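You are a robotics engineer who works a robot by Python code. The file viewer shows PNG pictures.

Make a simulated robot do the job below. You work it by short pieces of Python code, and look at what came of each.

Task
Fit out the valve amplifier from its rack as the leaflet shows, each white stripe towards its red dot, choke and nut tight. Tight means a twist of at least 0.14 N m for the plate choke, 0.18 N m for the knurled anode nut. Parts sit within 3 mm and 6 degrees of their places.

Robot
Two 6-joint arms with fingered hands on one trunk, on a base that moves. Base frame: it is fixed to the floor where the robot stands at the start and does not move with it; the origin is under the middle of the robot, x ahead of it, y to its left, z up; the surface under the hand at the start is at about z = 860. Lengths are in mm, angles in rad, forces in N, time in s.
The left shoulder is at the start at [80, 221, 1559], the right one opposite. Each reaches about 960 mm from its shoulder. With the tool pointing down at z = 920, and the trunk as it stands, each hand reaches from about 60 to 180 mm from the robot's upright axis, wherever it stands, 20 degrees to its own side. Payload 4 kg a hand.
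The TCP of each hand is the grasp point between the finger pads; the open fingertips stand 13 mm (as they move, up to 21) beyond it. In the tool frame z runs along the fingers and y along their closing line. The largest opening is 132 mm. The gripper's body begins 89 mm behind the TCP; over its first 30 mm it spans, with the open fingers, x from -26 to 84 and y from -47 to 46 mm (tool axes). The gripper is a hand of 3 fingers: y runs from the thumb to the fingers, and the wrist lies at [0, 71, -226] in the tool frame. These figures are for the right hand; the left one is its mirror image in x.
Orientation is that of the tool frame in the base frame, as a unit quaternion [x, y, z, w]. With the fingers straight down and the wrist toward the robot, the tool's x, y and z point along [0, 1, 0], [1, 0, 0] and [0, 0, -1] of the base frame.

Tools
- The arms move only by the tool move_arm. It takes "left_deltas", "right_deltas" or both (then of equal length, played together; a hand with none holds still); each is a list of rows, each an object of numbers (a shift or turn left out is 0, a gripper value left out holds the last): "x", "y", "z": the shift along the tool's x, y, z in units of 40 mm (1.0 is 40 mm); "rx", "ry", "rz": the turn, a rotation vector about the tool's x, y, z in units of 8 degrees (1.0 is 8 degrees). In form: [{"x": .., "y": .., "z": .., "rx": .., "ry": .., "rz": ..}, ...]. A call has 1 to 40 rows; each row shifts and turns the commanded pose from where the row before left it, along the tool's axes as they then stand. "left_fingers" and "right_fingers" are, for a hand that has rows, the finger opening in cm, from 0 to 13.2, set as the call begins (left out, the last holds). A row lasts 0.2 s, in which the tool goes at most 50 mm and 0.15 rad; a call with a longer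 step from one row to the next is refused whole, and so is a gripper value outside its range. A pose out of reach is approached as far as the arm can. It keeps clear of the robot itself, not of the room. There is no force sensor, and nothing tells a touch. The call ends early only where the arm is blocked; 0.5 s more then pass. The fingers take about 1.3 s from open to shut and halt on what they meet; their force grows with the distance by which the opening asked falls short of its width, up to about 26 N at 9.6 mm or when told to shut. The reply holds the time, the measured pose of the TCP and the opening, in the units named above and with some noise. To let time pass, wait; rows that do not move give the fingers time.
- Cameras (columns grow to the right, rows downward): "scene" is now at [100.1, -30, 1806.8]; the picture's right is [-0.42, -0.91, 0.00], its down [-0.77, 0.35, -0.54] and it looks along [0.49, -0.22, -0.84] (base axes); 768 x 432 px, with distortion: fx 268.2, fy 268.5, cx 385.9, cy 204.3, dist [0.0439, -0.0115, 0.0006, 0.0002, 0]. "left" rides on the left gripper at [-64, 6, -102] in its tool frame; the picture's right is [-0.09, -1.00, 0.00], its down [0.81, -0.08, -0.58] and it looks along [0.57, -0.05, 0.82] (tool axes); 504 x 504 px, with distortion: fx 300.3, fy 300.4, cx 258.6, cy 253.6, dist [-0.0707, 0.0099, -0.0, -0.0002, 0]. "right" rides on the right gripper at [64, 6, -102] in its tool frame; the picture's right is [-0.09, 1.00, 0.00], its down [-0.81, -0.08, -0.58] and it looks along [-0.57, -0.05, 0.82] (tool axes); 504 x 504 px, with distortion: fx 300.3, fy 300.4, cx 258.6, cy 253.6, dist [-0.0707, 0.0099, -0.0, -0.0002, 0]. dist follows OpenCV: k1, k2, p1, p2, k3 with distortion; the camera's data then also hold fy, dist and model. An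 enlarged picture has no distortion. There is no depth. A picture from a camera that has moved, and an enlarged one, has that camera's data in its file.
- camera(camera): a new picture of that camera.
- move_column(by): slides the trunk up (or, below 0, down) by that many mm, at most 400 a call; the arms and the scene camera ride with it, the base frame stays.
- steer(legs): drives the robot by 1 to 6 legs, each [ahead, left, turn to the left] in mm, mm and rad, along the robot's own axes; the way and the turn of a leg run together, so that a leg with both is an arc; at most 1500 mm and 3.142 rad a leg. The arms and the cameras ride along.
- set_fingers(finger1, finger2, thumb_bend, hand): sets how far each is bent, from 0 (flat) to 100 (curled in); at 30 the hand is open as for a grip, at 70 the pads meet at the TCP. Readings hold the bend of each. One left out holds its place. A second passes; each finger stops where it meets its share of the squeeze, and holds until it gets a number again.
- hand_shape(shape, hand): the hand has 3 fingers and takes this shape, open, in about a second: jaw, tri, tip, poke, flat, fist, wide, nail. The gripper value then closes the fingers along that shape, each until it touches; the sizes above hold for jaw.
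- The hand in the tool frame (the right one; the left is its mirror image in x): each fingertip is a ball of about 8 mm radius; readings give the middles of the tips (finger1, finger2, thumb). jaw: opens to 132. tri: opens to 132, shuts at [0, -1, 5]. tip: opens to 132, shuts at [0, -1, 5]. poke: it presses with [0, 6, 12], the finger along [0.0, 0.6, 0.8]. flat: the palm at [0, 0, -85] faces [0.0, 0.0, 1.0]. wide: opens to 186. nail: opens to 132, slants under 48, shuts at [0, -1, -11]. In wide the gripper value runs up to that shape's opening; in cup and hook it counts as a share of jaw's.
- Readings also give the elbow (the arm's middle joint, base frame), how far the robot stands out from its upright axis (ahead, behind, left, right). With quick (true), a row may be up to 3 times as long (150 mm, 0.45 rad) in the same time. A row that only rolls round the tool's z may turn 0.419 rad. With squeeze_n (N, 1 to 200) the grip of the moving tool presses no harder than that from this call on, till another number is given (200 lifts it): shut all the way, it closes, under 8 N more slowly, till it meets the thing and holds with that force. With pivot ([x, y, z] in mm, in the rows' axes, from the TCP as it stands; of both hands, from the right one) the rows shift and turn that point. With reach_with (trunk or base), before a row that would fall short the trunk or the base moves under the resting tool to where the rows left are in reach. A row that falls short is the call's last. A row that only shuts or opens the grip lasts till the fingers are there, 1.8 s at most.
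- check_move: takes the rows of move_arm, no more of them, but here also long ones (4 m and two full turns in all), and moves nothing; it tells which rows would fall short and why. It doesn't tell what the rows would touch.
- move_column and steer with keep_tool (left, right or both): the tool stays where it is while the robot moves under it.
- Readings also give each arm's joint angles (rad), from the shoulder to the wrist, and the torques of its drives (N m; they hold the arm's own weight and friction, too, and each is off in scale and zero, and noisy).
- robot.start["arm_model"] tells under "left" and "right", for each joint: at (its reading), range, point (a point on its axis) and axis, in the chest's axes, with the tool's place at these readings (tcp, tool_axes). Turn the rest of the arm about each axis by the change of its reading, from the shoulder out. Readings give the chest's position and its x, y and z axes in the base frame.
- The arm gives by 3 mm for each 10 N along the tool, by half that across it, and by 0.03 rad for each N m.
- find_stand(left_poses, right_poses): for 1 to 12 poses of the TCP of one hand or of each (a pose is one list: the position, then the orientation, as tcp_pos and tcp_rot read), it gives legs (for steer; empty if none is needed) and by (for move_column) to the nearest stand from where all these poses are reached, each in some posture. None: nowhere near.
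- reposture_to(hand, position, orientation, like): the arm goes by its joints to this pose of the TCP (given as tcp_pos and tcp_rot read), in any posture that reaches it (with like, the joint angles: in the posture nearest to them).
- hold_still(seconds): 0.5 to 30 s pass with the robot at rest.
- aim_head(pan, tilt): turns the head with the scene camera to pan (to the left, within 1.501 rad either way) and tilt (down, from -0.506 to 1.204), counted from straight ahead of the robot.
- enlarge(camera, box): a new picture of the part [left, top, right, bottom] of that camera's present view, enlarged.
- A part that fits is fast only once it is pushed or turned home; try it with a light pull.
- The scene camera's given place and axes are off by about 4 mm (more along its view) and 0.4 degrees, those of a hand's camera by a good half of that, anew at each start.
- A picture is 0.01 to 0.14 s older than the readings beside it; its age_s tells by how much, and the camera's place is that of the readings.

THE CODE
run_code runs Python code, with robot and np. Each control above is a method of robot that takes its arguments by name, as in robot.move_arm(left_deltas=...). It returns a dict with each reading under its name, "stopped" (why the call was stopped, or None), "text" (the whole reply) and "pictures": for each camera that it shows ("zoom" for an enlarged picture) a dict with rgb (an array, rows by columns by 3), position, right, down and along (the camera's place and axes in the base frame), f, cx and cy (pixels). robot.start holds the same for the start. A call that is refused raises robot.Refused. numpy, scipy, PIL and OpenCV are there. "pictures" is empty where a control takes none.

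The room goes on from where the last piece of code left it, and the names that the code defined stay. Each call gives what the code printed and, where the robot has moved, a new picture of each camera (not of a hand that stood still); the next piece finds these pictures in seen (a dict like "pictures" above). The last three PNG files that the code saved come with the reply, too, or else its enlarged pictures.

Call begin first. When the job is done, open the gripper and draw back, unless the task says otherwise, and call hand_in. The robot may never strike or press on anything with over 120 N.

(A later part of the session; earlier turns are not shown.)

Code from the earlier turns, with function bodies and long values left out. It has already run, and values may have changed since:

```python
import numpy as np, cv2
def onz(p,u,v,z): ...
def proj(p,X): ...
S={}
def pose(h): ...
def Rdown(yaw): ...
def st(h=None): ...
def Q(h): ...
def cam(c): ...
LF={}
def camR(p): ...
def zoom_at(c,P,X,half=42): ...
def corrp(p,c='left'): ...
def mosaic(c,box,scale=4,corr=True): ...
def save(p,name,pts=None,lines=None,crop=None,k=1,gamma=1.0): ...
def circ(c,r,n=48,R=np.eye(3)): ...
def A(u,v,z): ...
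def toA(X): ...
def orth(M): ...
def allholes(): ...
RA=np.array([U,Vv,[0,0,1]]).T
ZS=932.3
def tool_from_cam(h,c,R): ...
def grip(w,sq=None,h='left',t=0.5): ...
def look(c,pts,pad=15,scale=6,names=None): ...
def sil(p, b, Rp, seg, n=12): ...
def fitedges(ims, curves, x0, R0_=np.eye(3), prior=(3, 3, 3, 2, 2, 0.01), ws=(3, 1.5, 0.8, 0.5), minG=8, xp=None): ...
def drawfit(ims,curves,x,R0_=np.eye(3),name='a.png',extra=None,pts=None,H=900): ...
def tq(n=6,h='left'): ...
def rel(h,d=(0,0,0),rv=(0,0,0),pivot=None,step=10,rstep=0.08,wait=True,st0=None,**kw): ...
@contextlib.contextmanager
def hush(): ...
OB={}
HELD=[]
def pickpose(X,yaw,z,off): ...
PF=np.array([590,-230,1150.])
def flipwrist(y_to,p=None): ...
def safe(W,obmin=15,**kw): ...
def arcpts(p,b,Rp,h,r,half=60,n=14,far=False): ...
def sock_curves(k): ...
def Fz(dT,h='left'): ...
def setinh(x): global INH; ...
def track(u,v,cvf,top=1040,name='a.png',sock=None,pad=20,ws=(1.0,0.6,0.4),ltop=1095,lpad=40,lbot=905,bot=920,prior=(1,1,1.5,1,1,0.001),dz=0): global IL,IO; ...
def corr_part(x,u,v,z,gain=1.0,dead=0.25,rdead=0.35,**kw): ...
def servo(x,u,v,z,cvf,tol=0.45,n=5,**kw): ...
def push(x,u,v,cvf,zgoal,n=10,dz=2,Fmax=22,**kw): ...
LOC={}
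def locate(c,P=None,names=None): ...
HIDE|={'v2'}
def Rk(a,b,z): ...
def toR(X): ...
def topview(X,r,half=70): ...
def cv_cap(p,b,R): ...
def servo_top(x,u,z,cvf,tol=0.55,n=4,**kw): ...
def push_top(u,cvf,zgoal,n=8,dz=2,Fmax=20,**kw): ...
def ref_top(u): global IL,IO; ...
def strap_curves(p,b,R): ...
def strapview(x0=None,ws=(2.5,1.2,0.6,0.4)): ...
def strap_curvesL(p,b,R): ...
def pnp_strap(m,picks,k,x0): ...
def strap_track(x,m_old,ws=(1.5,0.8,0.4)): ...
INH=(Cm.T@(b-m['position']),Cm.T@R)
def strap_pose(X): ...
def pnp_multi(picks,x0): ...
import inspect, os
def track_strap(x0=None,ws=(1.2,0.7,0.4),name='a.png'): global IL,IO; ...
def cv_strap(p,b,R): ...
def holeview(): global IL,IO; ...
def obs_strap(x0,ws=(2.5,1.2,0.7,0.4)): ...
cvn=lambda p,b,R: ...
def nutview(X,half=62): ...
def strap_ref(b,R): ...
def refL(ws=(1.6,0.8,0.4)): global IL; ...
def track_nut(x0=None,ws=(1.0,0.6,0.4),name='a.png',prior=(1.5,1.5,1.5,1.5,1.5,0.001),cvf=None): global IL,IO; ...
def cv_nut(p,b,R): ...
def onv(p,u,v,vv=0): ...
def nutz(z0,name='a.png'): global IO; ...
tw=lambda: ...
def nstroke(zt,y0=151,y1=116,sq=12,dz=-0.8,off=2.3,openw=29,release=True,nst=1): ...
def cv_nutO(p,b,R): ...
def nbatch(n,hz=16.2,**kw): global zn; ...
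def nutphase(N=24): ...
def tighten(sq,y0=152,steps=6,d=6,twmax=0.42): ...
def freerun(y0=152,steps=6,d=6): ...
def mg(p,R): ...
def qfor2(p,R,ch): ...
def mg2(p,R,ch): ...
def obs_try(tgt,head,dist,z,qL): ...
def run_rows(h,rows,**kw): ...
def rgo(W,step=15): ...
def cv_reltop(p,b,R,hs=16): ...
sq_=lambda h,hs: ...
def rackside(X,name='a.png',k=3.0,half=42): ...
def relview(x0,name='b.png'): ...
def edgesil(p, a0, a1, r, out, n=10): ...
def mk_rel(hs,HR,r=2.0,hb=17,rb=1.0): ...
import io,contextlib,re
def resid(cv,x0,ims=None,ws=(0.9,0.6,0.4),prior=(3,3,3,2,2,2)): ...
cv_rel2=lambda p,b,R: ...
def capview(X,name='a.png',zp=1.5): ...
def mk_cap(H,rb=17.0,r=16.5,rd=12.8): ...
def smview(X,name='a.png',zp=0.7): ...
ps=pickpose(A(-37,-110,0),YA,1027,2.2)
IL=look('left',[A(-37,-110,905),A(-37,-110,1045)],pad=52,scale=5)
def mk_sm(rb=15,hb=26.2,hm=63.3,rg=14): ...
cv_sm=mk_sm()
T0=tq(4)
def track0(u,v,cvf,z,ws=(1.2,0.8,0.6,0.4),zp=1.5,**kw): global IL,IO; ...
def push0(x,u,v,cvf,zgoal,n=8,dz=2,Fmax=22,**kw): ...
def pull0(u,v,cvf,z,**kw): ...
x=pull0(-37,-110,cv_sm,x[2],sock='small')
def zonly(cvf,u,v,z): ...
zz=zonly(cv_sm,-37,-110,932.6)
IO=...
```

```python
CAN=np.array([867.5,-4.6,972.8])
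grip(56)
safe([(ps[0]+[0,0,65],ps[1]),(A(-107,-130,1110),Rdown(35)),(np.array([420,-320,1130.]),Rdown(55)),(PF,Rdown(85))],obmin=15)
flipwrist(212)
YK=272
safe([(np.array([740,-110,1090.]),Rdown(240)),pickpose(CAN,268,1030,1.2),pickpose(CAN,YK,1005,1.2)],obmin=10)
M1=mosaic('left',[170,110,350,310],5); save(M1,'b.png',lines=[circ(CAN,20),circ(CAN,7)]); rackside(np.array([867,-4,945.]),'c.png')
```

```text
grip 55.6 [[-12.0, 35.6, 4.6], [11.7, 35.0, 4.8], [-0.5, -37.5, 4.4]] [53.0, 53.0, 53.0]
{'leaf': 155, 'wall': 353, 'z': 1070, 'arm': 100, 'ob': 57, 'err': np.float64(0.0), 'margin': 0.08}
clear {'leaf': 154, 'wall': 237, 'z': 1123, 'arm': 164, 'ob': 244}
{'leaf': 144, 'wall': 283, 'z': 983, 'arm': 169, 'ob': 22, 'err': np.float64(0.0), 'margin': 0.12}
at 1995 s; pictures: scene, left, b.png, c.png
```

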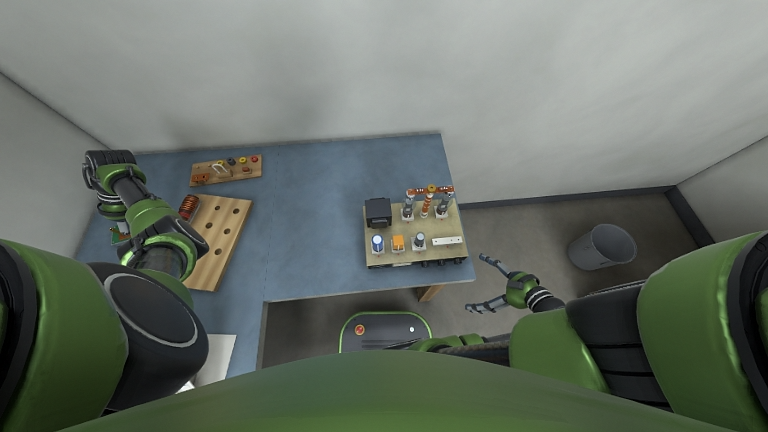

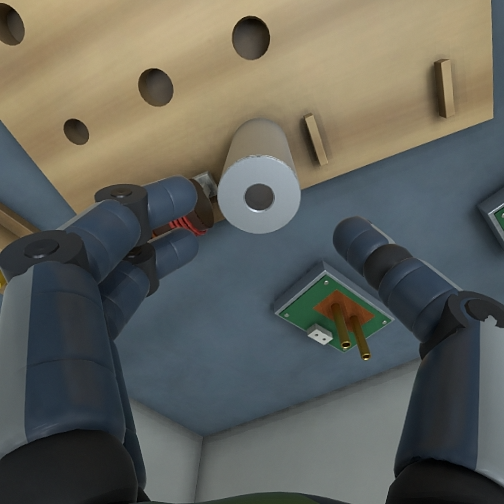

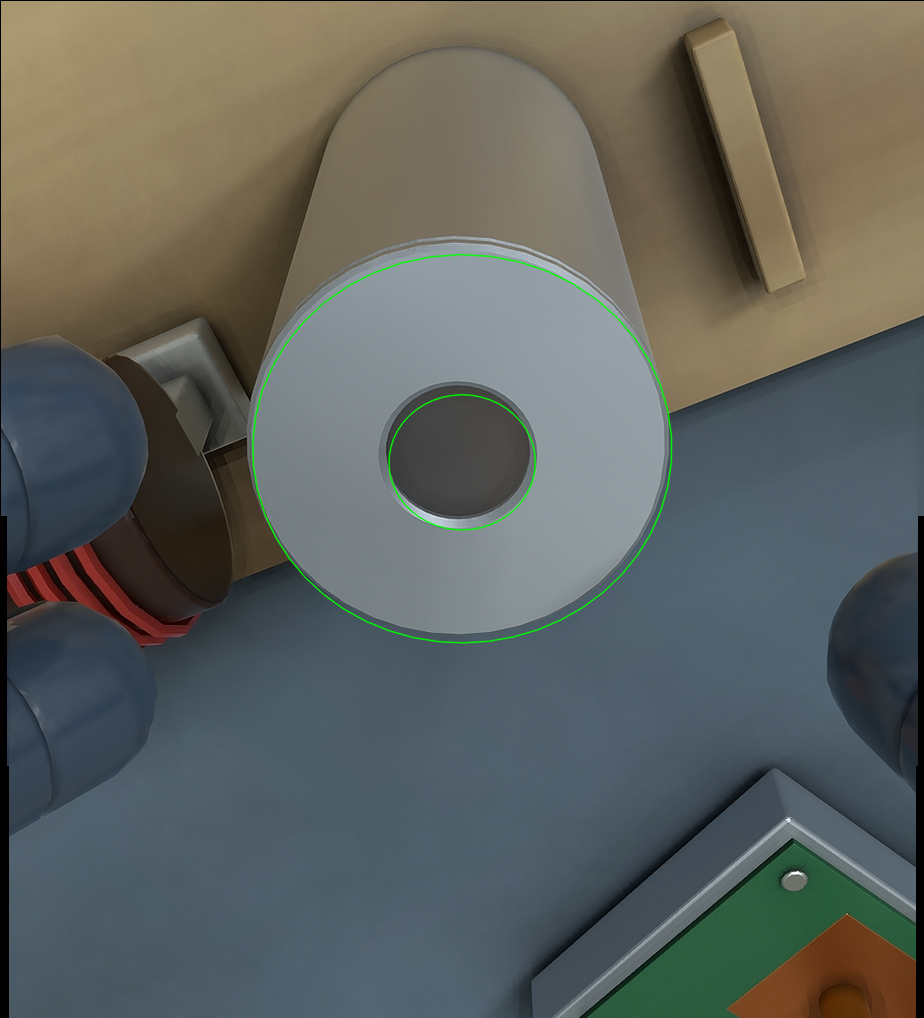

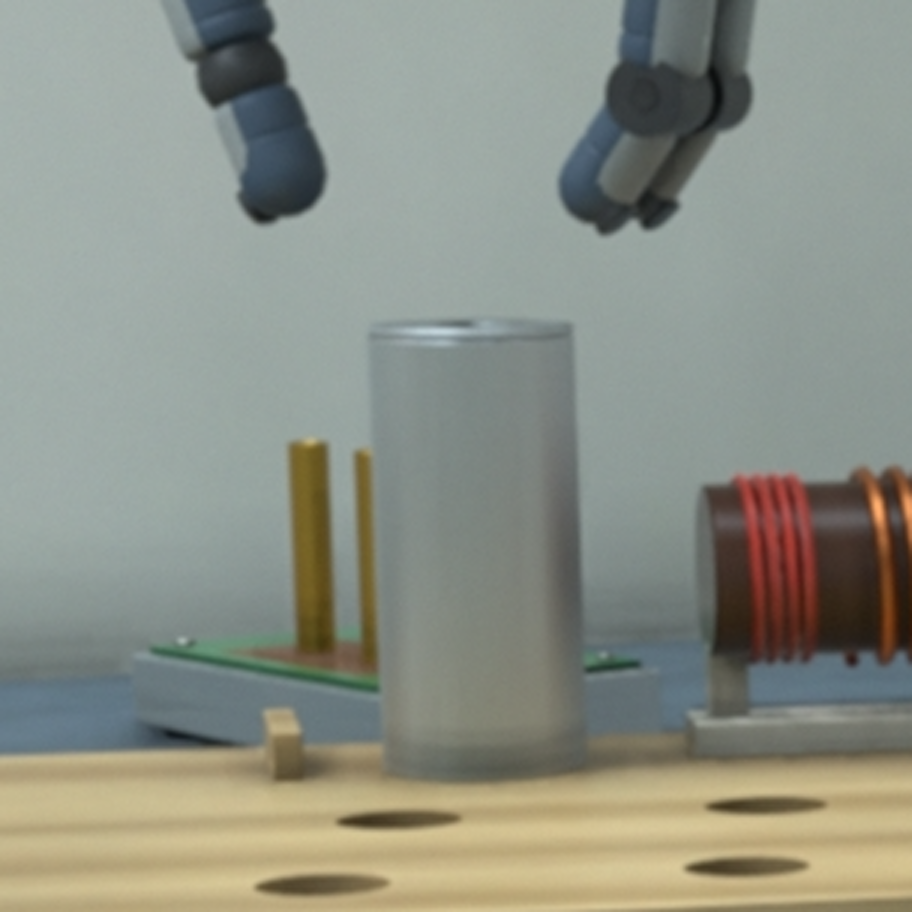

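```python
def canview(X,name='a.png',zp=0.8,ws=(1.6,1.0,0.6,0.4)):
    P=cam('left'); z=corrp(zoom_at('left',P,X,80)); z['cam']='left'
    cv=lambda p,b,R:[arcpts(p,b,R,-0.4,19.9,42,24,far=True),*sil(p,b,R,(-50,-28,20.2),8),circ(b,7.55,24)[:-1]]
    with hush(): x=fitedges([z],cv,np.r_[X,0,0,0],prior=(3,3,zp,.001,.001,.001),ws=ws)
    p,R=tool_from_cam('left',z['position'],orth(camR(z))); o=R.T@(x[:3]-p); print('top at',x[:3].round(1),'in tool',o.round(2))
    save(z,name,k=1.5,lines=cv(z,x[:3],np.eye(3))); return o,x[:3]
X=onz(M1,458,454,972.8)
o,X=canview(X); R=Rdown(YK)
rel('left',R@[o[0],o[1]-1.2,0]+[0,0,-22],step=6)
o,X=canview(X,'b.png')
rel('left',R@[o[0]*0.7,(o[1]-1.2)*0.7,0]+[0,0,-(o[2]+7)],step=5)
o,X=canview(X); rackside(np.array([867,-4,945.]),'c.png'); st('left')
```

```text
top at [866.8  -5.1 972.7] in tool [-0.57  3.08 32.01]
top at [868.4  -5.4 971.7] in tool [ 0.59  0.4  11.27]
top at [868.1  -4.7 974.1] in tool [ 1.46  1.56 -6.97]
left p [866.4  -3.8 965.8] y [ 0.032 -0.999  0.002] z [-0.002 -0.002 -1.   ] w 55.6 q [0.815, 0.709, 0.0, 0.668, -0.693, -1.494, -1.36]
base [46.4, -99.1, -0.897] chest [49.0, -100.5, 1557.6] t 1998.7 stopped None
at 1999 s; pictures: scene, left, b.png, a.png, c.png
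```

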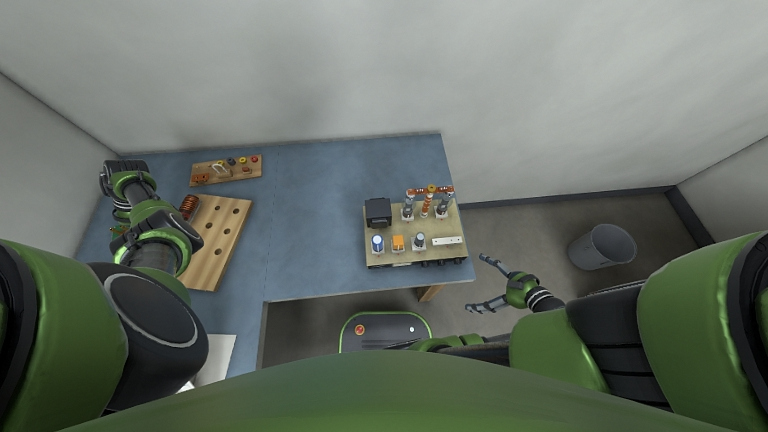

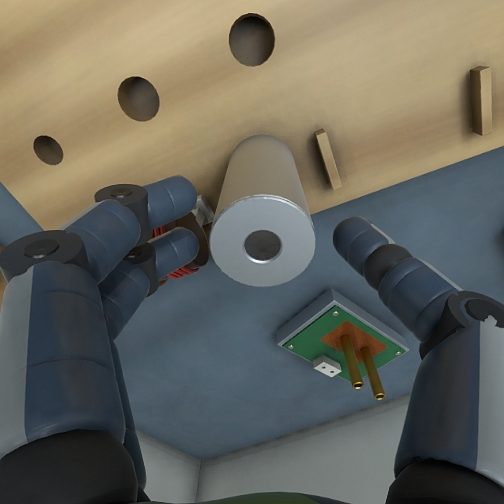

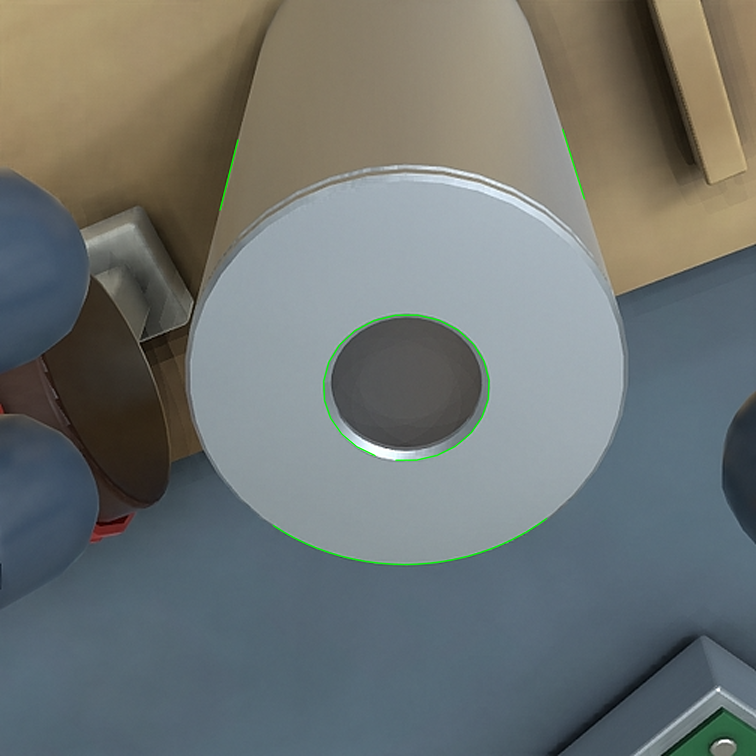

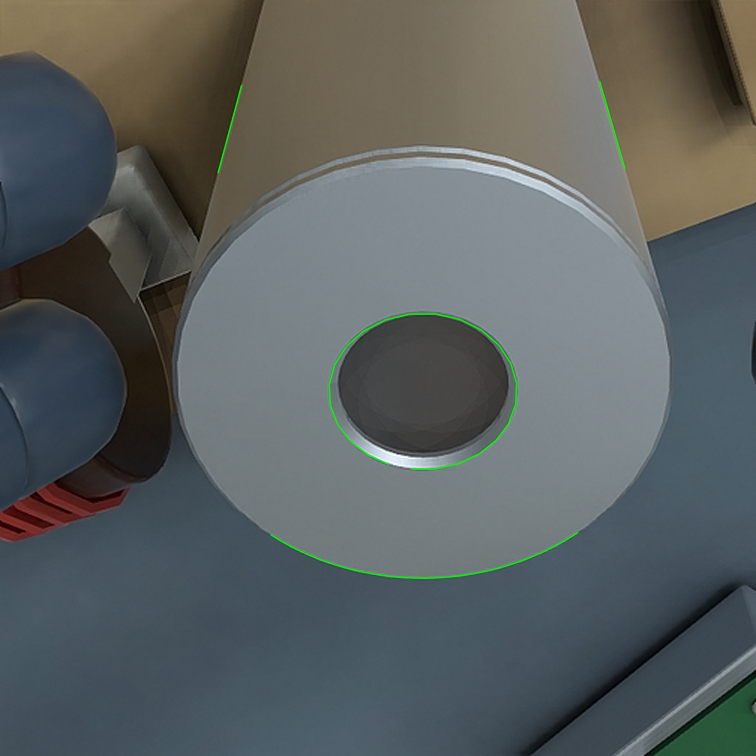

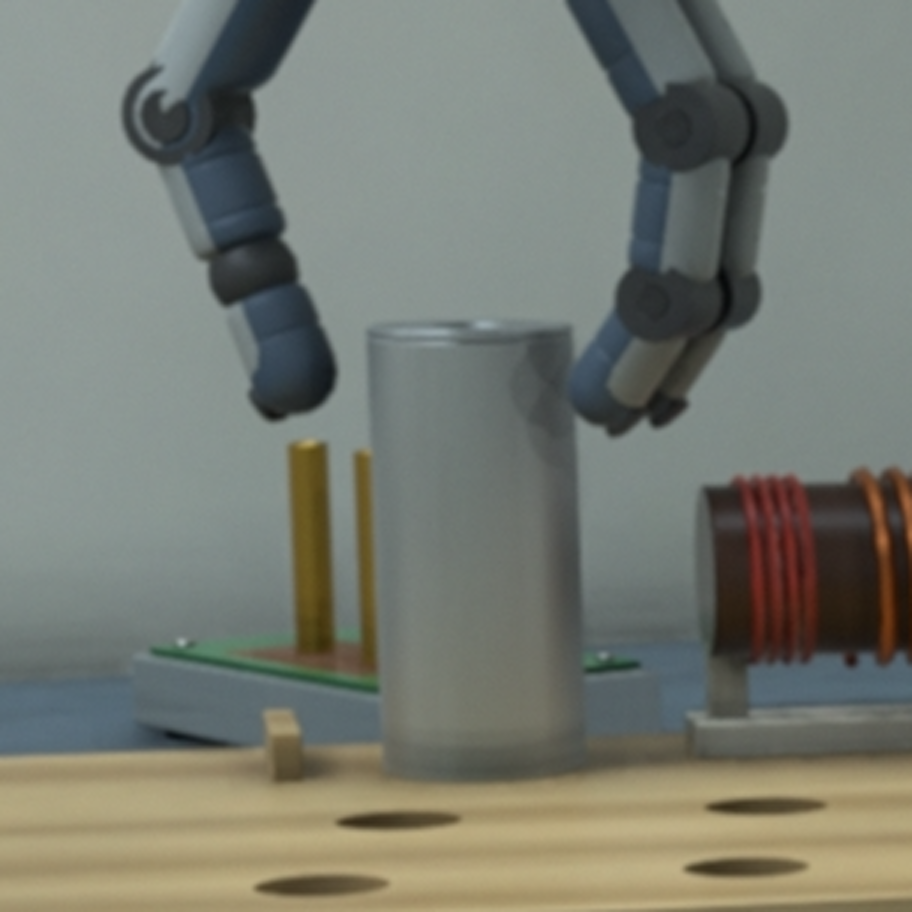

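```python
rel('left',R@[1.1,0.2,0]+[0,0,-2],step=2)
o,X=canview(X); T0=tq(2)
grip(44); grip(0,sq=5,t=1); grip(0,sq=16)
o,X=canview(X,ws=(2.4,1.2,0.6,0.4))
for i in range(3):
    rel('left',[0,0,4],step=2); print(Fz(tq(1)-T0).round(1),S['left_fingertips'])
P=corrp(cam('left')); p,Rt=tool_from_cam('left',P['position'],orth(camR(P)))
o,X=canview(p+Rt@o); rackside(np.array([867,-4,945.]),'c.png')
```

```text
top at [867.4  -5.1 971.5] in tool [ 0.35  0.71 -9.05]
grip 44.5 [[-12.4, 29.2, 5.8], [12.4, 29.8, 5.4], [0.3, -30.5, 3.7]] [57.0, 56.0, 56.0]
grip 35.4 [[-12.0, 24.5, 4.1], [11.8, 25.6, 4.4], [-0.8, -26.6, 3.9]] [60.0, 60.0, 59.0]
grip 34.4 [[-13.0, 24.6, 5.4], [12.1, 23.9, 5.2], [-0.2, -24.5, 2.8]] [61.0, 61.0, 59.0]
top at [867.3  -5.5 972.2] in tool [ 0.25  1.11 -9.97]
[-0.  -0.4  0.9] [[-13.0, 24.6, 5.4], [12.1, 23.9, 5.2], [-0.2, -24.5, 2.8]]
[ 0.1 -0.1 -0.3] [[-13.0, 24.6, 5.4], [12.1, 23.9, 5.2], [-0.2, -24.5, 2.8]]
[-0.1 -0.1  0.2] [[-13.0, 24.6, 5.4], [12.1, 23.9, 5.2], [-0.2, -24.5, 2.8]]
top at [868.2  -5.1 986.1] in tool [  0.05   1.16 -10.19]
at 2011 s; pictures: scene, left, a.png, c.png
```

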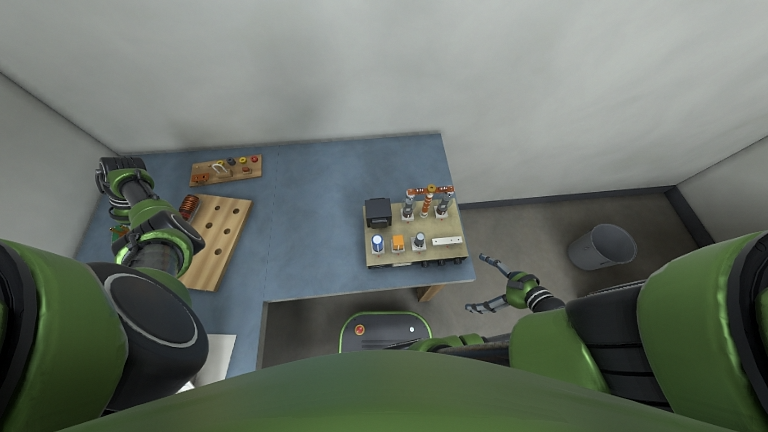

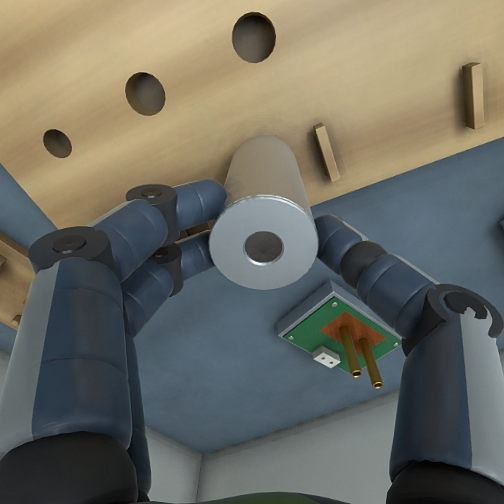

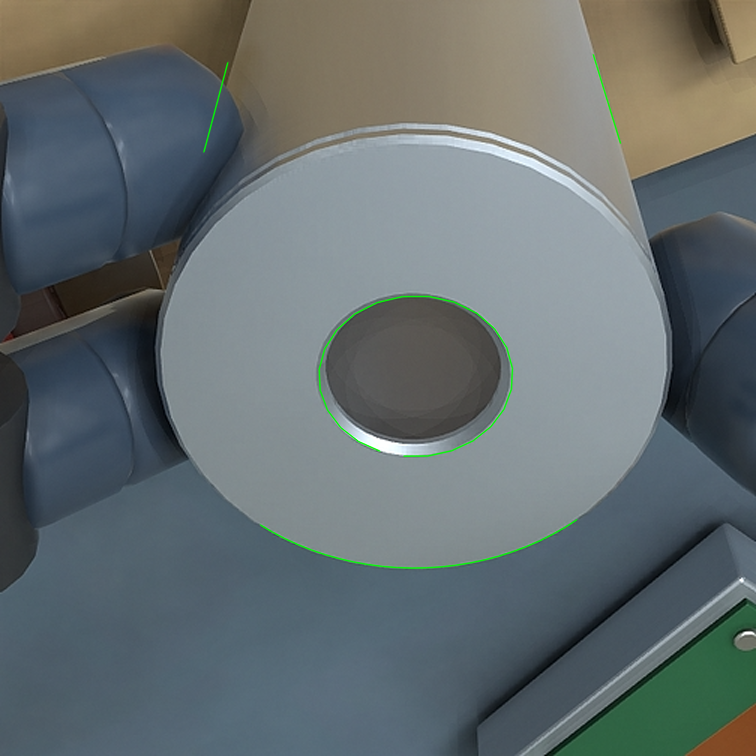

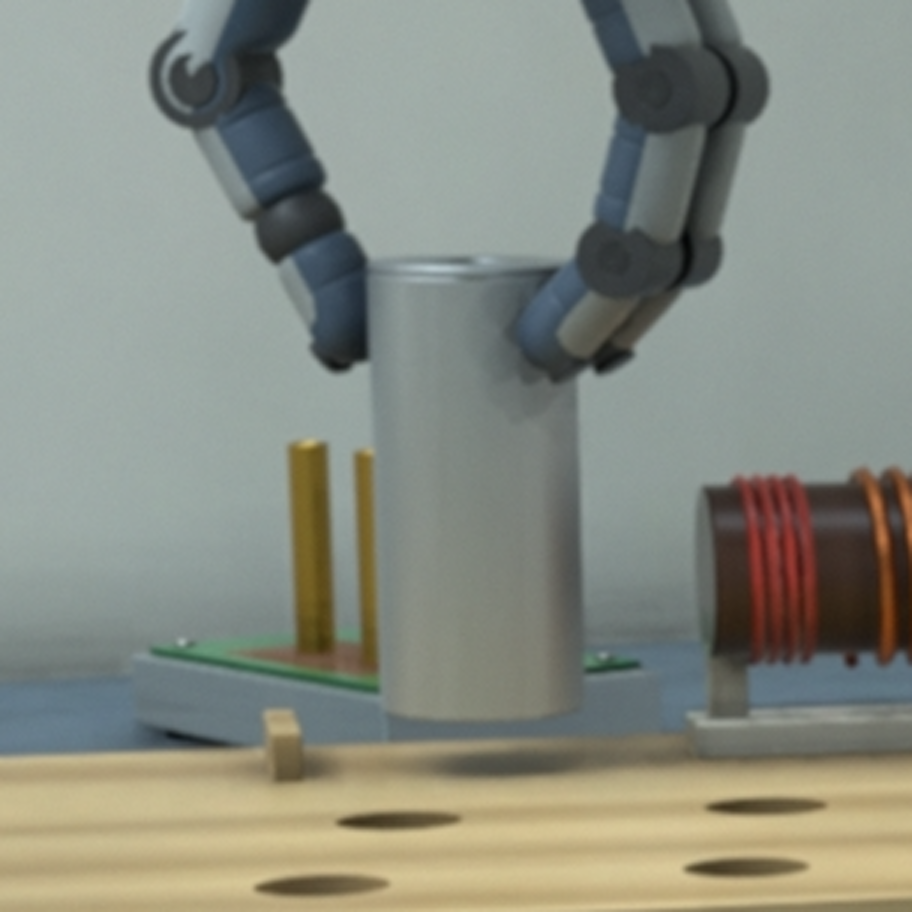

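```python
del OB['rcan']
HELD[:]=[(0,1,8,21),(0,1,35,21),(0,1,60,21)]
rel('left',[0,0,25],step=8)
safe([(np.array([780,-55,1020.]),Rdown(265)),(np.array([670,-170,1105.]),Rdown(235)),(PF,Rdown(212))],obmin=10)
flipwrist(85); print(S['left_fingertips'])
YA=YK+103.5-360; pk=pickpose(A(-37,-110,0),YA,1104,1.1)
W=[(np.array([420,-320,1135.]),Rdown(55)),(A(-107,-135,1122),Rdown(35)),(pk[0]+[0,0,12],pk[1]),pk]
safe(W,obmin=8); st('left')
IO=look('right',[A(-37,-110,990),A(-37,-110,1120)],pad=24,scale=6); IL=look('left',[A(-37,-110,905),A(-37,-110,1120)],pad=60,scale=5)
save(IO,'a.png',pts=allholes(),k=1.1); save(IL,'b.png',pts=allholes())
```

```text
{'leaf': 139, 'wall': 293, 'z': 985, 'arm': 163, 'heldz': 926, 'ob': 30, 'err': np.float64(0.0), 'margin': 0.07}
clear {'leaf': 154, 'wall': 237, 'z': 1122, 'arm': 163, 'heldz': 1069, 'ob': 236}
[[-12.5, 23.0, 4.8], [12.5, 22.8, 5.2], [-0.2, -26.1, 4.5]]
{'leaf': 161, 'wall': 354, 'z': 1082, 'arm': 100, 'heldz': 1023, 'ob': 11, 'err': np.float64(0.0), 'margin': 0.08}
left p [ 197.  -470.2 1106.3] y [ 0.963  0.27  -0.002] z [-0.001 -0.002 -1.   ] w 33.0 q [-0.679, 0.195, 0.0, 1.895, 0.686, -1.796, 2.11]
base [46.4, -99.1, -0.897] chest [45.8, -100.6, 1556.9] t 2031.3 stopped None
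locate right 9 ['coil', 'd_cap', 'd_coil', 'd_relay', 'd_small', 'd_v1', 'd_v2'] err 0.09 [-0.3 -0.6 -0.1 -2.   0.3  0.3]
locate left 5 ['coil', 'd_coil', 'd_v1'] err 0.22 [ 0.   1.2 -0.2 -1.4 -0.8  0.2]
at 2031 s; pictures: scene, left, a.png, b.png
```

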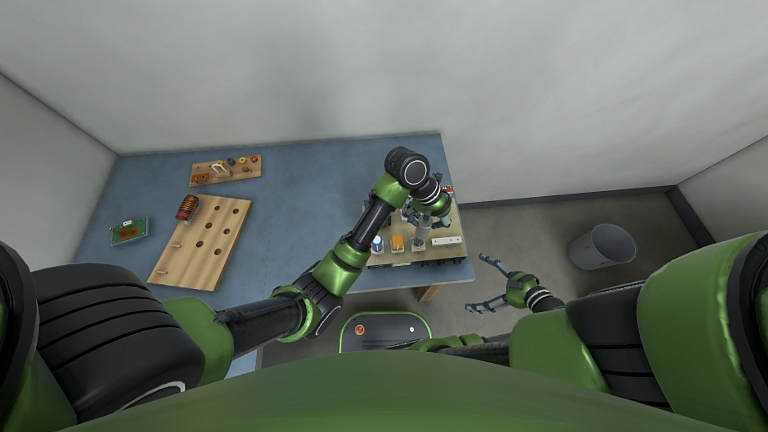

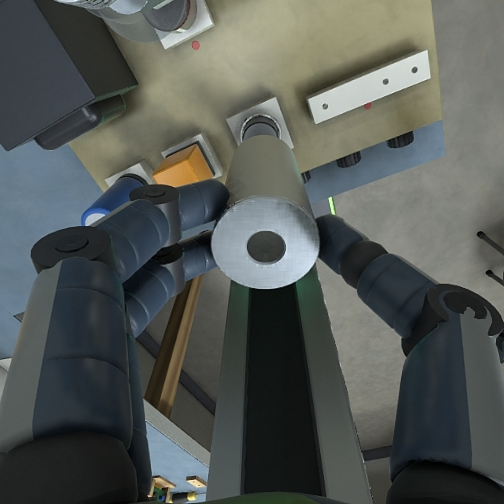

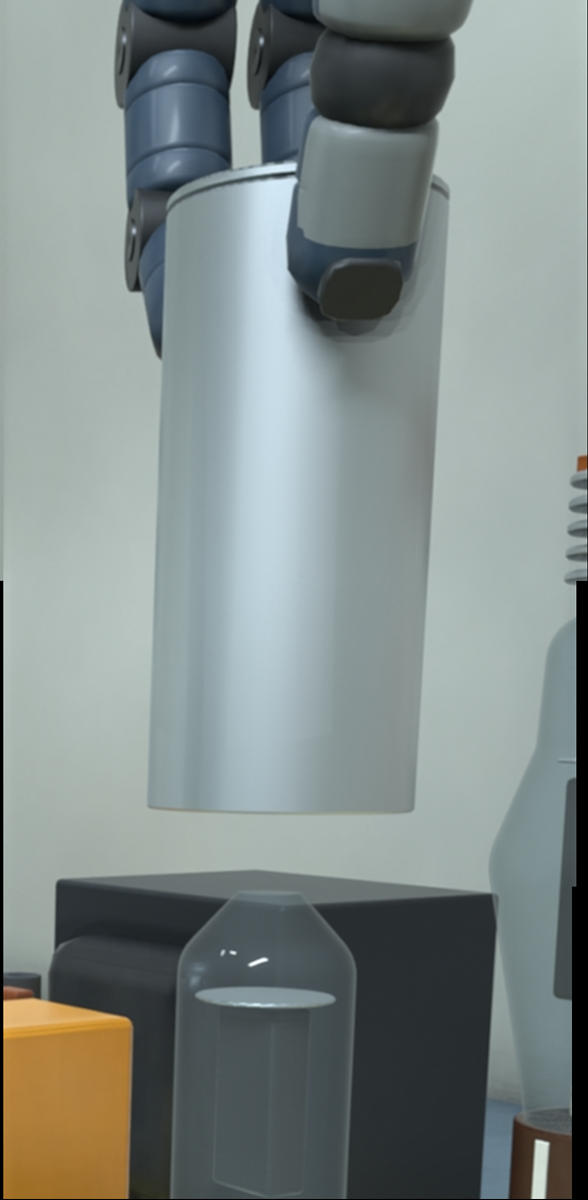

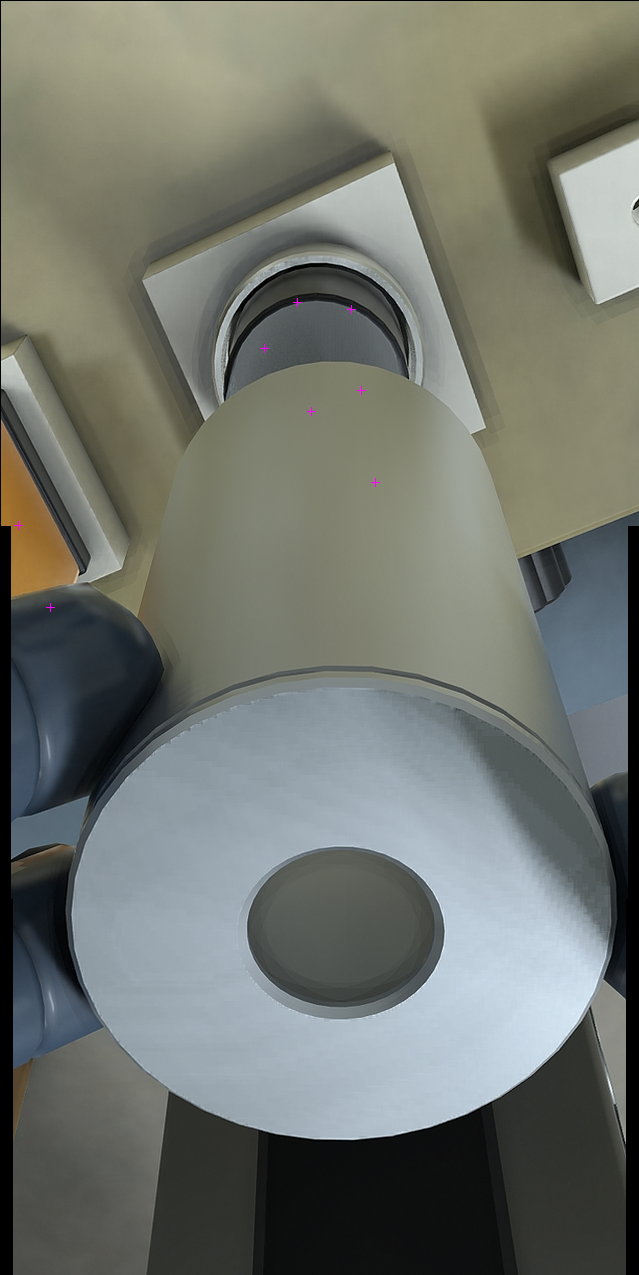

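```python
def mk_can(r=20.2,H=90):
    def cv(p,b,R):
        if p['cam']=='left':
            return [circ(b+H*R[:,2],7.55,24,R)[:-1],arcpts(p,b,R,H-0.4,r-0.3,45,24,far=True),arcpts(p,b,R,0.2,r,60,24),*sil(p,b,R,(8,30,r),8)]
        return [*sil(p,b,R,(3,26,r),8),*sil(p,b,R,(35,60,r),8),arcpts(p,b,R,0.1,r-0.1,60,20)]
    return cv
B=tool_from_cam('left',IL['c'],IL['R']); x0=np.r_[B[0]+B[1]@[0.05,0.8,79.8],0,0,0]
x,e,L=resid(mk_can(),x0,ws=(2,1.2,0.6,0.4),prior=(3,3,3,2,2,0.001)); best_=None
for r in (20,20.2,20.4):
    for H in (89,90,91):
        xx,e,L=resid(mk_can(r,H),x,ws=(0.8,0.6,0.4),prior=(3,3,3,2,2,0.001)); print(r,H,(toA(xx[:3])-[-37,-110,0]).round(2),xx[3:].round(2),round(e,3),L)
        if best_ is None or e<best_[0]: best_=(e,r,H,xx)
cv_can=mk_can(*best_[1:3]); x=best_[3]; setinh(x)
drawfit([IO,IL],cv_can,x,RA,extra=sock_curves('small')+[circ(A(-37,-110,940.5),18),circ(A(-37,-110,ZS+63.3),10.7)],name='a.png',H=1000)
```

```text
20 89 [   1.64    0.17 1025.93] [-0.35 -0.17  0.  ] 0.225 [-0.22, 0.3, -0.3, 0.07, -0.04, 0.03, 0.29, 0.0, -0.3, 0.13]
20 90 [   1.56    0.16 1025.87] [-0.21  0.05  0.  ] 0.214 [-0.24, 0.28, -0.31, 0.14, -0.05, 0.1, 0.15, -0.02, -0.24, 0.23]
20 91 [   1.55    0.12 1025.76] [0.27 0.33 0.  ] 0.201 [-0.19, 0.3, -0.19, 0.32, -0.03, 0.11, 0.06, 0.01, -0.22, 0.21]
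20.2 89 [   1.48    0.04 1025.97] [-0.12 -0.16  0.  ] 0.191 [-0.19, 0.1, -0.27, -0.14, -0.07, 0.04, 0.32, 0.05, -0.21, 0.04]
20.2 90 [   1.46   -0.03 1025.86] [0.06 0.15 0.  ] 0.146 [-0.2, 0.09, -0.26, -0.02, -0.06, 0.06, 0.12, 0.03, -0.15, 0.1]
20.2 91 [   1.45   -0.13 1025.7 ] [0.48 0.49 0.  ] 0.12 [-0.18, 0.12, -0.07, 0.23, -0.03, 0.01, -0.0, 0.02, -0.11, 0.1]
20.4 89 [   1.41   -0.09 1025.99] [-0.13 -0.07  0.  ] 0.212 [-0.15, -0.21, -0.32, -0.36, -0.11, 0.04, 0.21, 0.14, -0.03, -0.07]
20.4 90 [   1.42   -0.18 1025.86] [0.24 0.27 0.  ] 0.123 [-0.1, -0.18, -0.13, -0.18, -0.08, 0.02, 0.06, 0.12, 0.03, -0.08]
20.4 91 [   1.41   -0.33 1025.65] [0.63 0.59 0.  ] 0.104 [-0.12, -0.19, 0.08, 0.01, -0.0, -0.01, -0.1, 0.07, 0.02, -0.09]
at 2031 s; pictures: a.png
```

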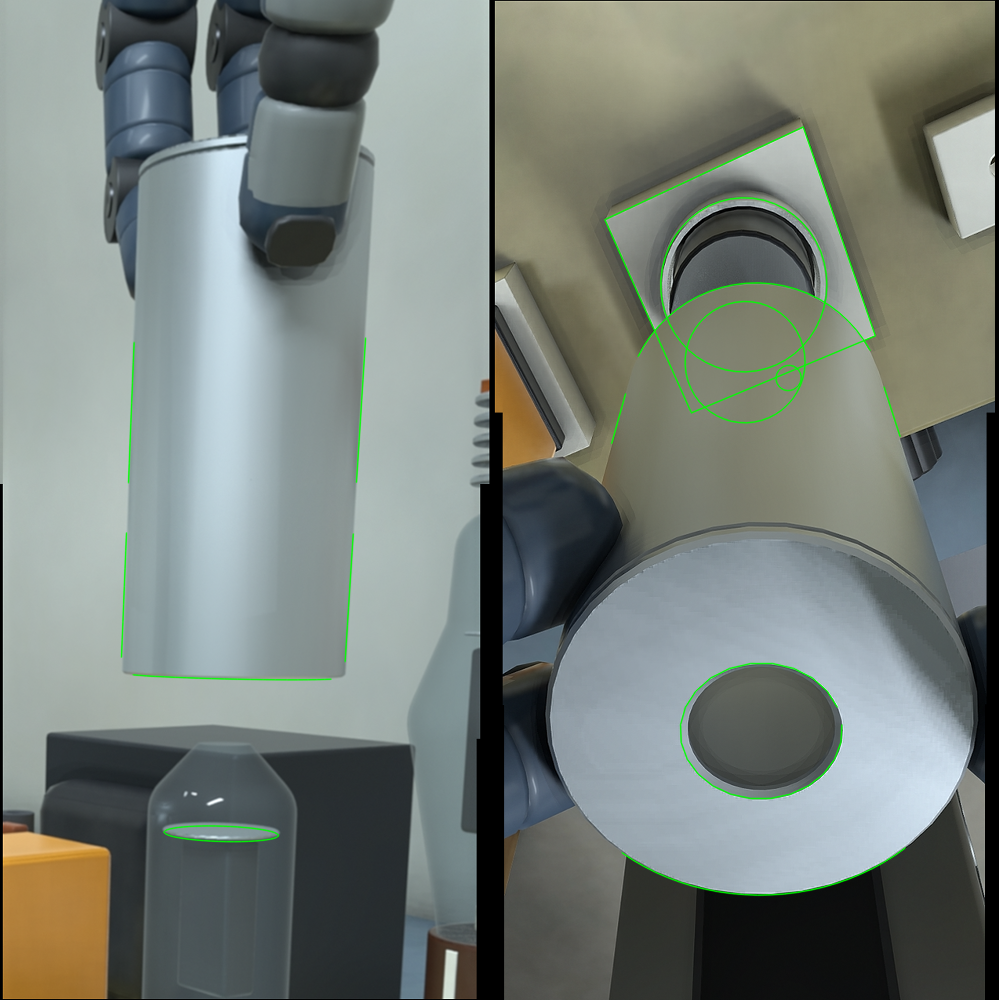

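```python
cv_can=mk_can(20.4,90.6)
KT=dict(top=1105,ltop=1110,lpad=62,pad=24,sock='small',prior=(1,1,1.5,1,1,0.001),bot=985,ws=(1.0,0.6,0.4))
T0=tq(3)
corr_part(x,-37,-110,1014); x=track(-37,-110,cv_can,**KT)
for z in (990,965,948):
    KT.update(top=z+92,ltop=z+95,bot=min(z-15,950))
    corr_part(x,-37,-110,z,gain=0.8); x=track(-37,-110,cv_can,**KT); print('  F',Fz(tq(1)-T0).round(1),LOC['left'])
KT['bot']=920
x=servo(x,-37,-110,943,cv_can,**KT)
```

```text
part [  -0.3    -0.69 1013.72] rot [-0.06 -0.06 -0.03] | vs predicted [ 0.01  0.02  0.04 -0.14 -0.1 ]
part [  0.51   0.01 989.82] rot [-0.07 -0.02 -0.05] | vs predicted [ 0.01  0.04 -0.19 -0.08 -0.05]
  F [-0.2  0.1 -0.6] ['coil', 'd_coil', 'd_v1']
part [ -0.74  -0.02 965.51] rot [-0.04  0.04 -0.04] | vs predicted [-0.02  0.02  0.07  0.05  0.03]
  F [-0.4  0.1 -0. ] ['coil', 'd_v1']
part [  0.8    0.25 947.19] rot [-1.04  0.77 -0.12] | vs predicted [-0.41 -1.24  0.1  -1.11  0.82]
  F [-0.4  0.2 -1.1] ['d_v1']
part [  0.63   1.3  942.18] rot [-0.27  0.09 -0.1 ] | vs predicted [-0.04  0.02  0.26  0.15  0.06]
part [  0.07   0.45 942.7 ] rot [-0.35  0.02 -0.19] | vs predicted [-0.05 -0.01 -0.15 -0.05 -0.05]
part [ -0.42  -0.41 943.56] rot [ 0.48  0.03 -0.15] | vs predicted [0.05 0.06 0.12 0.04 0.  ]
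part [  0.79  -0.31 942.91] rot [-0.15  0.18 -0.05] | vs predicted [ 0.01 -0.09  0.28  0.09  0.05]
part [  0.25  -0.19 943.98] rot [-0.02  0.21 -0.06] | vs predicted [-0.01  0.09 -0.02  0.02  0.  ]
at 2046 s; pictures: scene, left, a.png
```

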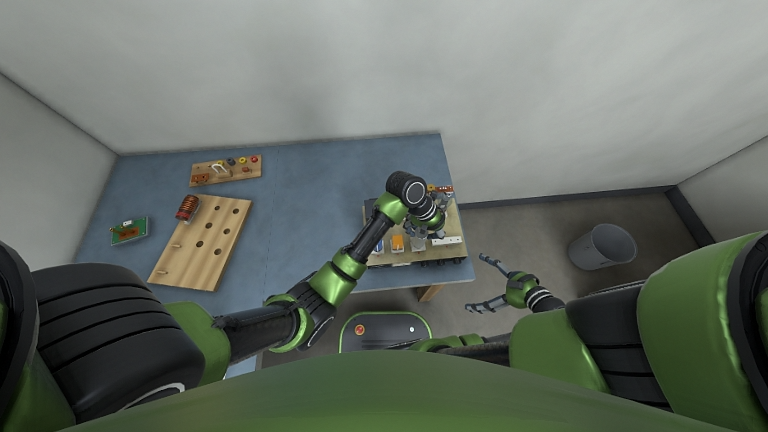

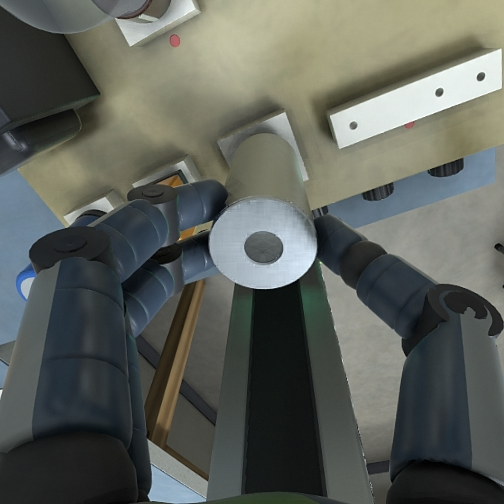

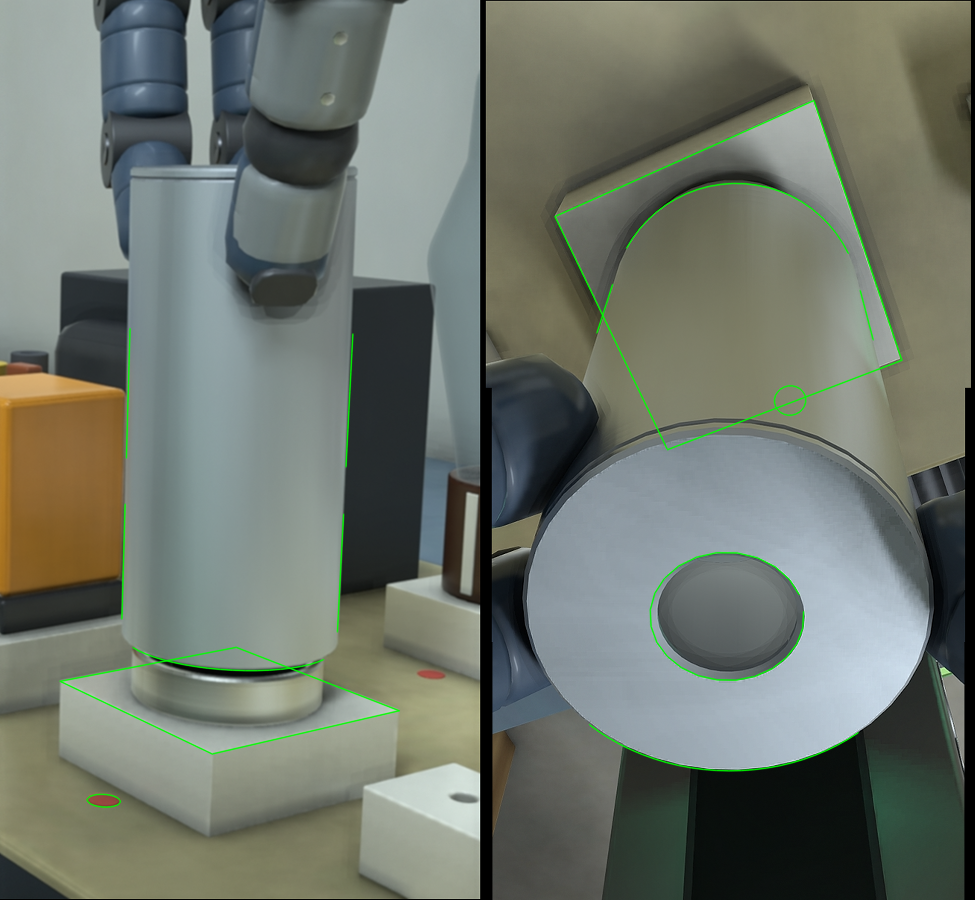

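```python
T0=tq(4)
x=push(x,-37,-110,cv_can,933.0,n=8,dz=2,Fmax=7,**KT)
```

```text
part [ -0.23  -0.04 942.25] rot [-0.07  0.19 -0.07] | vs predicted [-0.01  0.04 -0.23 -0.07 -0.03]
   tcp z 1023.1 F [-0.2 -0.1  0. ] None [[-12.5, 23.0, 4.8], [12.5, 22.8, 5.2], [0.3, -24.5, 2.9]]
part [ -0.91  -0.14 939.97] rot [ 0.66 -0.77 -0.11] | vs predicted [ 0.62  0.9  -0.12  0.79 -0.85]
   tcp z 1021.6 F [-0.  -0.1 -0.2] None [[-12.5, 23.0, 4.8], [12.5, 22.8, 5.2], [0.0, -24.3, 3.3]]
part [ -1.03   0.32 937.07] rot [ 0.69 -0.67 -0.19] | vs predicted [-0.05 -0.12  0.12 -0.    0.04]
   tcp z 1019.5 F [ 0.1 -0.1  0.1] None [[-12.5, 23.0, 4.8], [12.5, 22.8, 5.2], [0.0, -24.3, 3.3]]
part [ -0.61   0.07 936.82] rot [ 0.51 -0.21 -0.1 ] | vs predicted [-0.45 -0.02 -0.25 -0.18  0.37]
   tcp z 1017.8 F [ 0.1  0.2 -0. ] None [[-12.5, 23.0, 4.8], [12.5, 22.8, 5.2], [-1.0, -25.1, 2.6]]
part [ -0.77   0.19 933.94] rot [ 0.63  0.23 -0.06] | vs predicted [-0.35 -0.07  0.51  0.15  0.4 ]
   tcp z 1014.2 F [ 0.4  0.3 -0.2] None [[-12.5, 23.0, 4.8], [12.5, 22.8, 5.2], [-1.0, -25.1, 2.6]]
part [ -0.88   0.12 931.91] rot [ 0.78 -0.02 -0.14] | vs predicted [ 0.14  0.42 -0.34  0.15 -0.17]
   tcp z 1012.8 F [ 0.1 -0.2 -1.3] None [[-12.5, 23.0, 4.8], [12.5, 22.8, 5.2], [-1.0, -25.1, 2.6]]
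at 2067 s; pictures: scene, left, a.png
```

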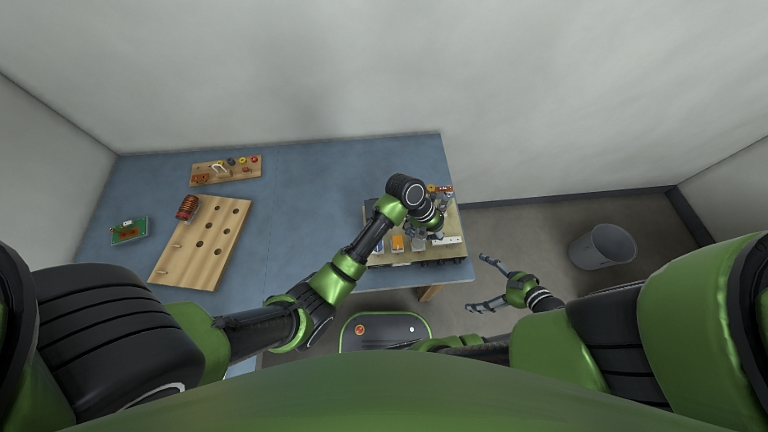

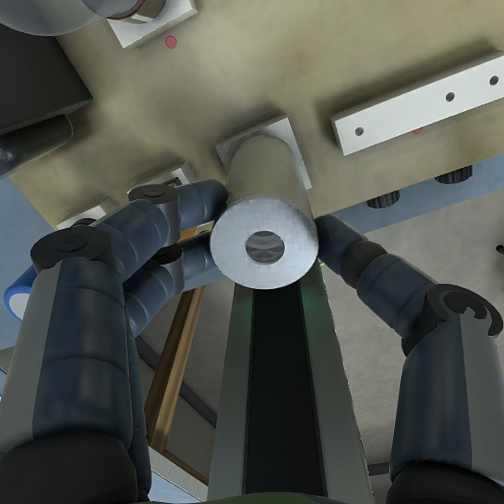

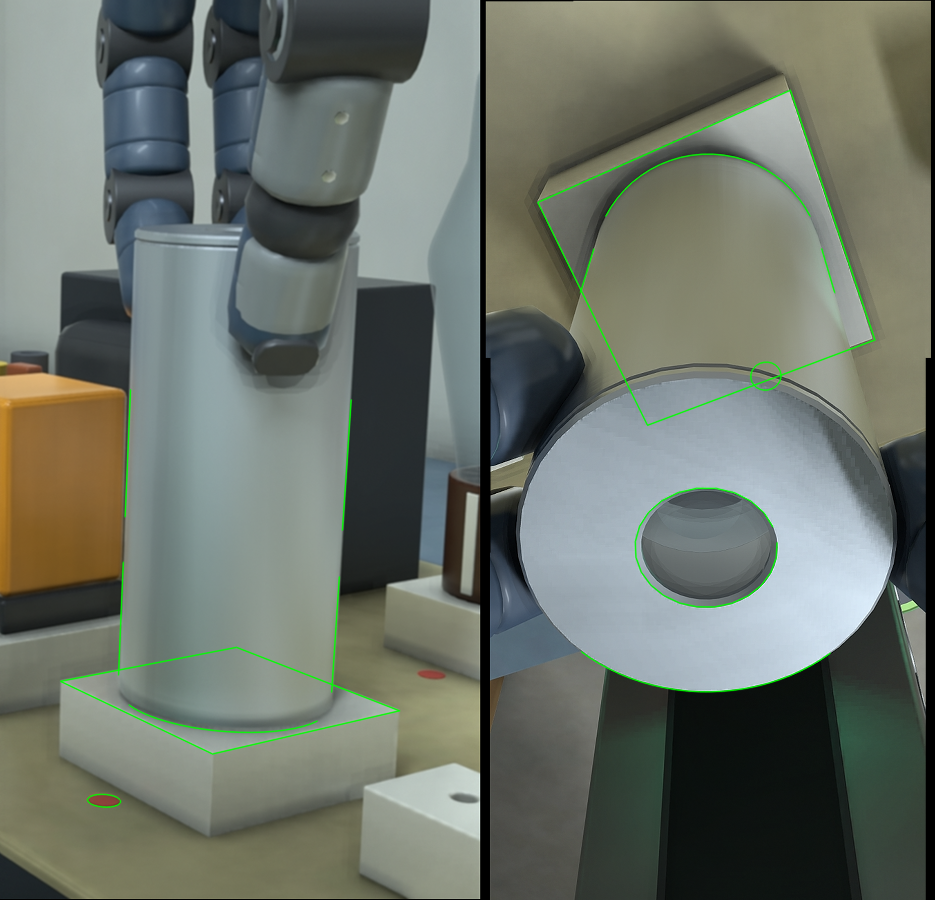

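```python
x=push(x,-37,-110,cv_can,0,n=4,dz=1.5,Fmax=8,**KT)
rel('left',[0,0,3],step=2); print(Fz(tq(2)-T0).round(1))
print([f for f in os.listdir('.') if not re.match(r'\d+_',f)], LF, S['head pan, tilt'])
P=cam('right'); cen=np.mean([LF[k] for k in('TL','TR','BL','BR')],0); print(proj(P,np.array([LF[k] for k in('TL','TR','BL','BR')])), proj(cam('scene'),np.array([LF[k] for k in('TL','TR','BL','BR')])))
```

```text
part [ -0.36  -0.05 932.  ] rot [ 0.42  0.19 -0.16] | vs predicted [-0.24 -0.32  0.25 -0.29  0.16]
   tcp z 1012.6 F [ 1.4 -0.2 -4.2] None [[-12.5, 23.0, 4.8], [12.5, 22.8, 5.2], [-1.0, -25.1, 2.6]]
part [ -0.31  -0.03 931.99] rot [ 0.41  0.17 -0.12] | vs predicted [0.05 0.07 0.22 0.08 0.01]
   tcp z 1012.4 F [ 1.  -0.2 -6. ] None [[-12.5, 23.0, 4.8], [12.5, 22.8, 5.2], [-1.0, -25.1, 2.6]]
part [ -0.31  -0.01 932.  ] rot [ 0.41  0.16 -0.11] | vs predicted [0.05 0.12 0.24 0.04 0.01]
   tcp z 1012.2 F [ 0.5 -0.6 -8.3] None [[-12.5, 23.0, 4.8], [12.5, 22.8, 5.2], [-1.0, -25.1, 2.6]]
[ 0.7 -0.  -4.5]
['now.json', 'lib13.py', '.link', 'lib9.py', 'lib3.py', 'leaf.png', '.new', 'lib12.py', 'lib23.py', 'lib18.py', 'a.png', 'lib4.py', '.mark', 'lib8.py', 'lib24.py', 'c.png', 'lib11.py', 'blank.png', 'lib21.py', '.shown', 'lib10.py', 'lib6.py', 'lib15.py', 'lib.py', 'lib20.py', 'lib14.py', 'lib2.py', 'printed.txt', 'lib5.py', 'lib25.py', 'lib7.py', 'pics', 'big.npy', 'lib16.py', 'lib17.py', 'lib22.py', 'lib19.py', 'b.png'] {'TR': array([ 455.547,  125.076, 1131.613]), 'TL': array([ 783.035,  375.089, 1136.359]), 'BR': array([366.102, 244.938, 875.246]), 'BL': array([691.839, 490.686, 887.14 ])} [0.0, 1.101]
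[[428.769 334.604]
 [449.996 347.022]
 [467.873 263.533]
 [509.686 234.969]] [[-26.877 349.043]
 [169.533 352.306]
 [ 57.946 410.902]
 [214.025 412.792]]
at 2078 s; pictures: scene, a.png
```

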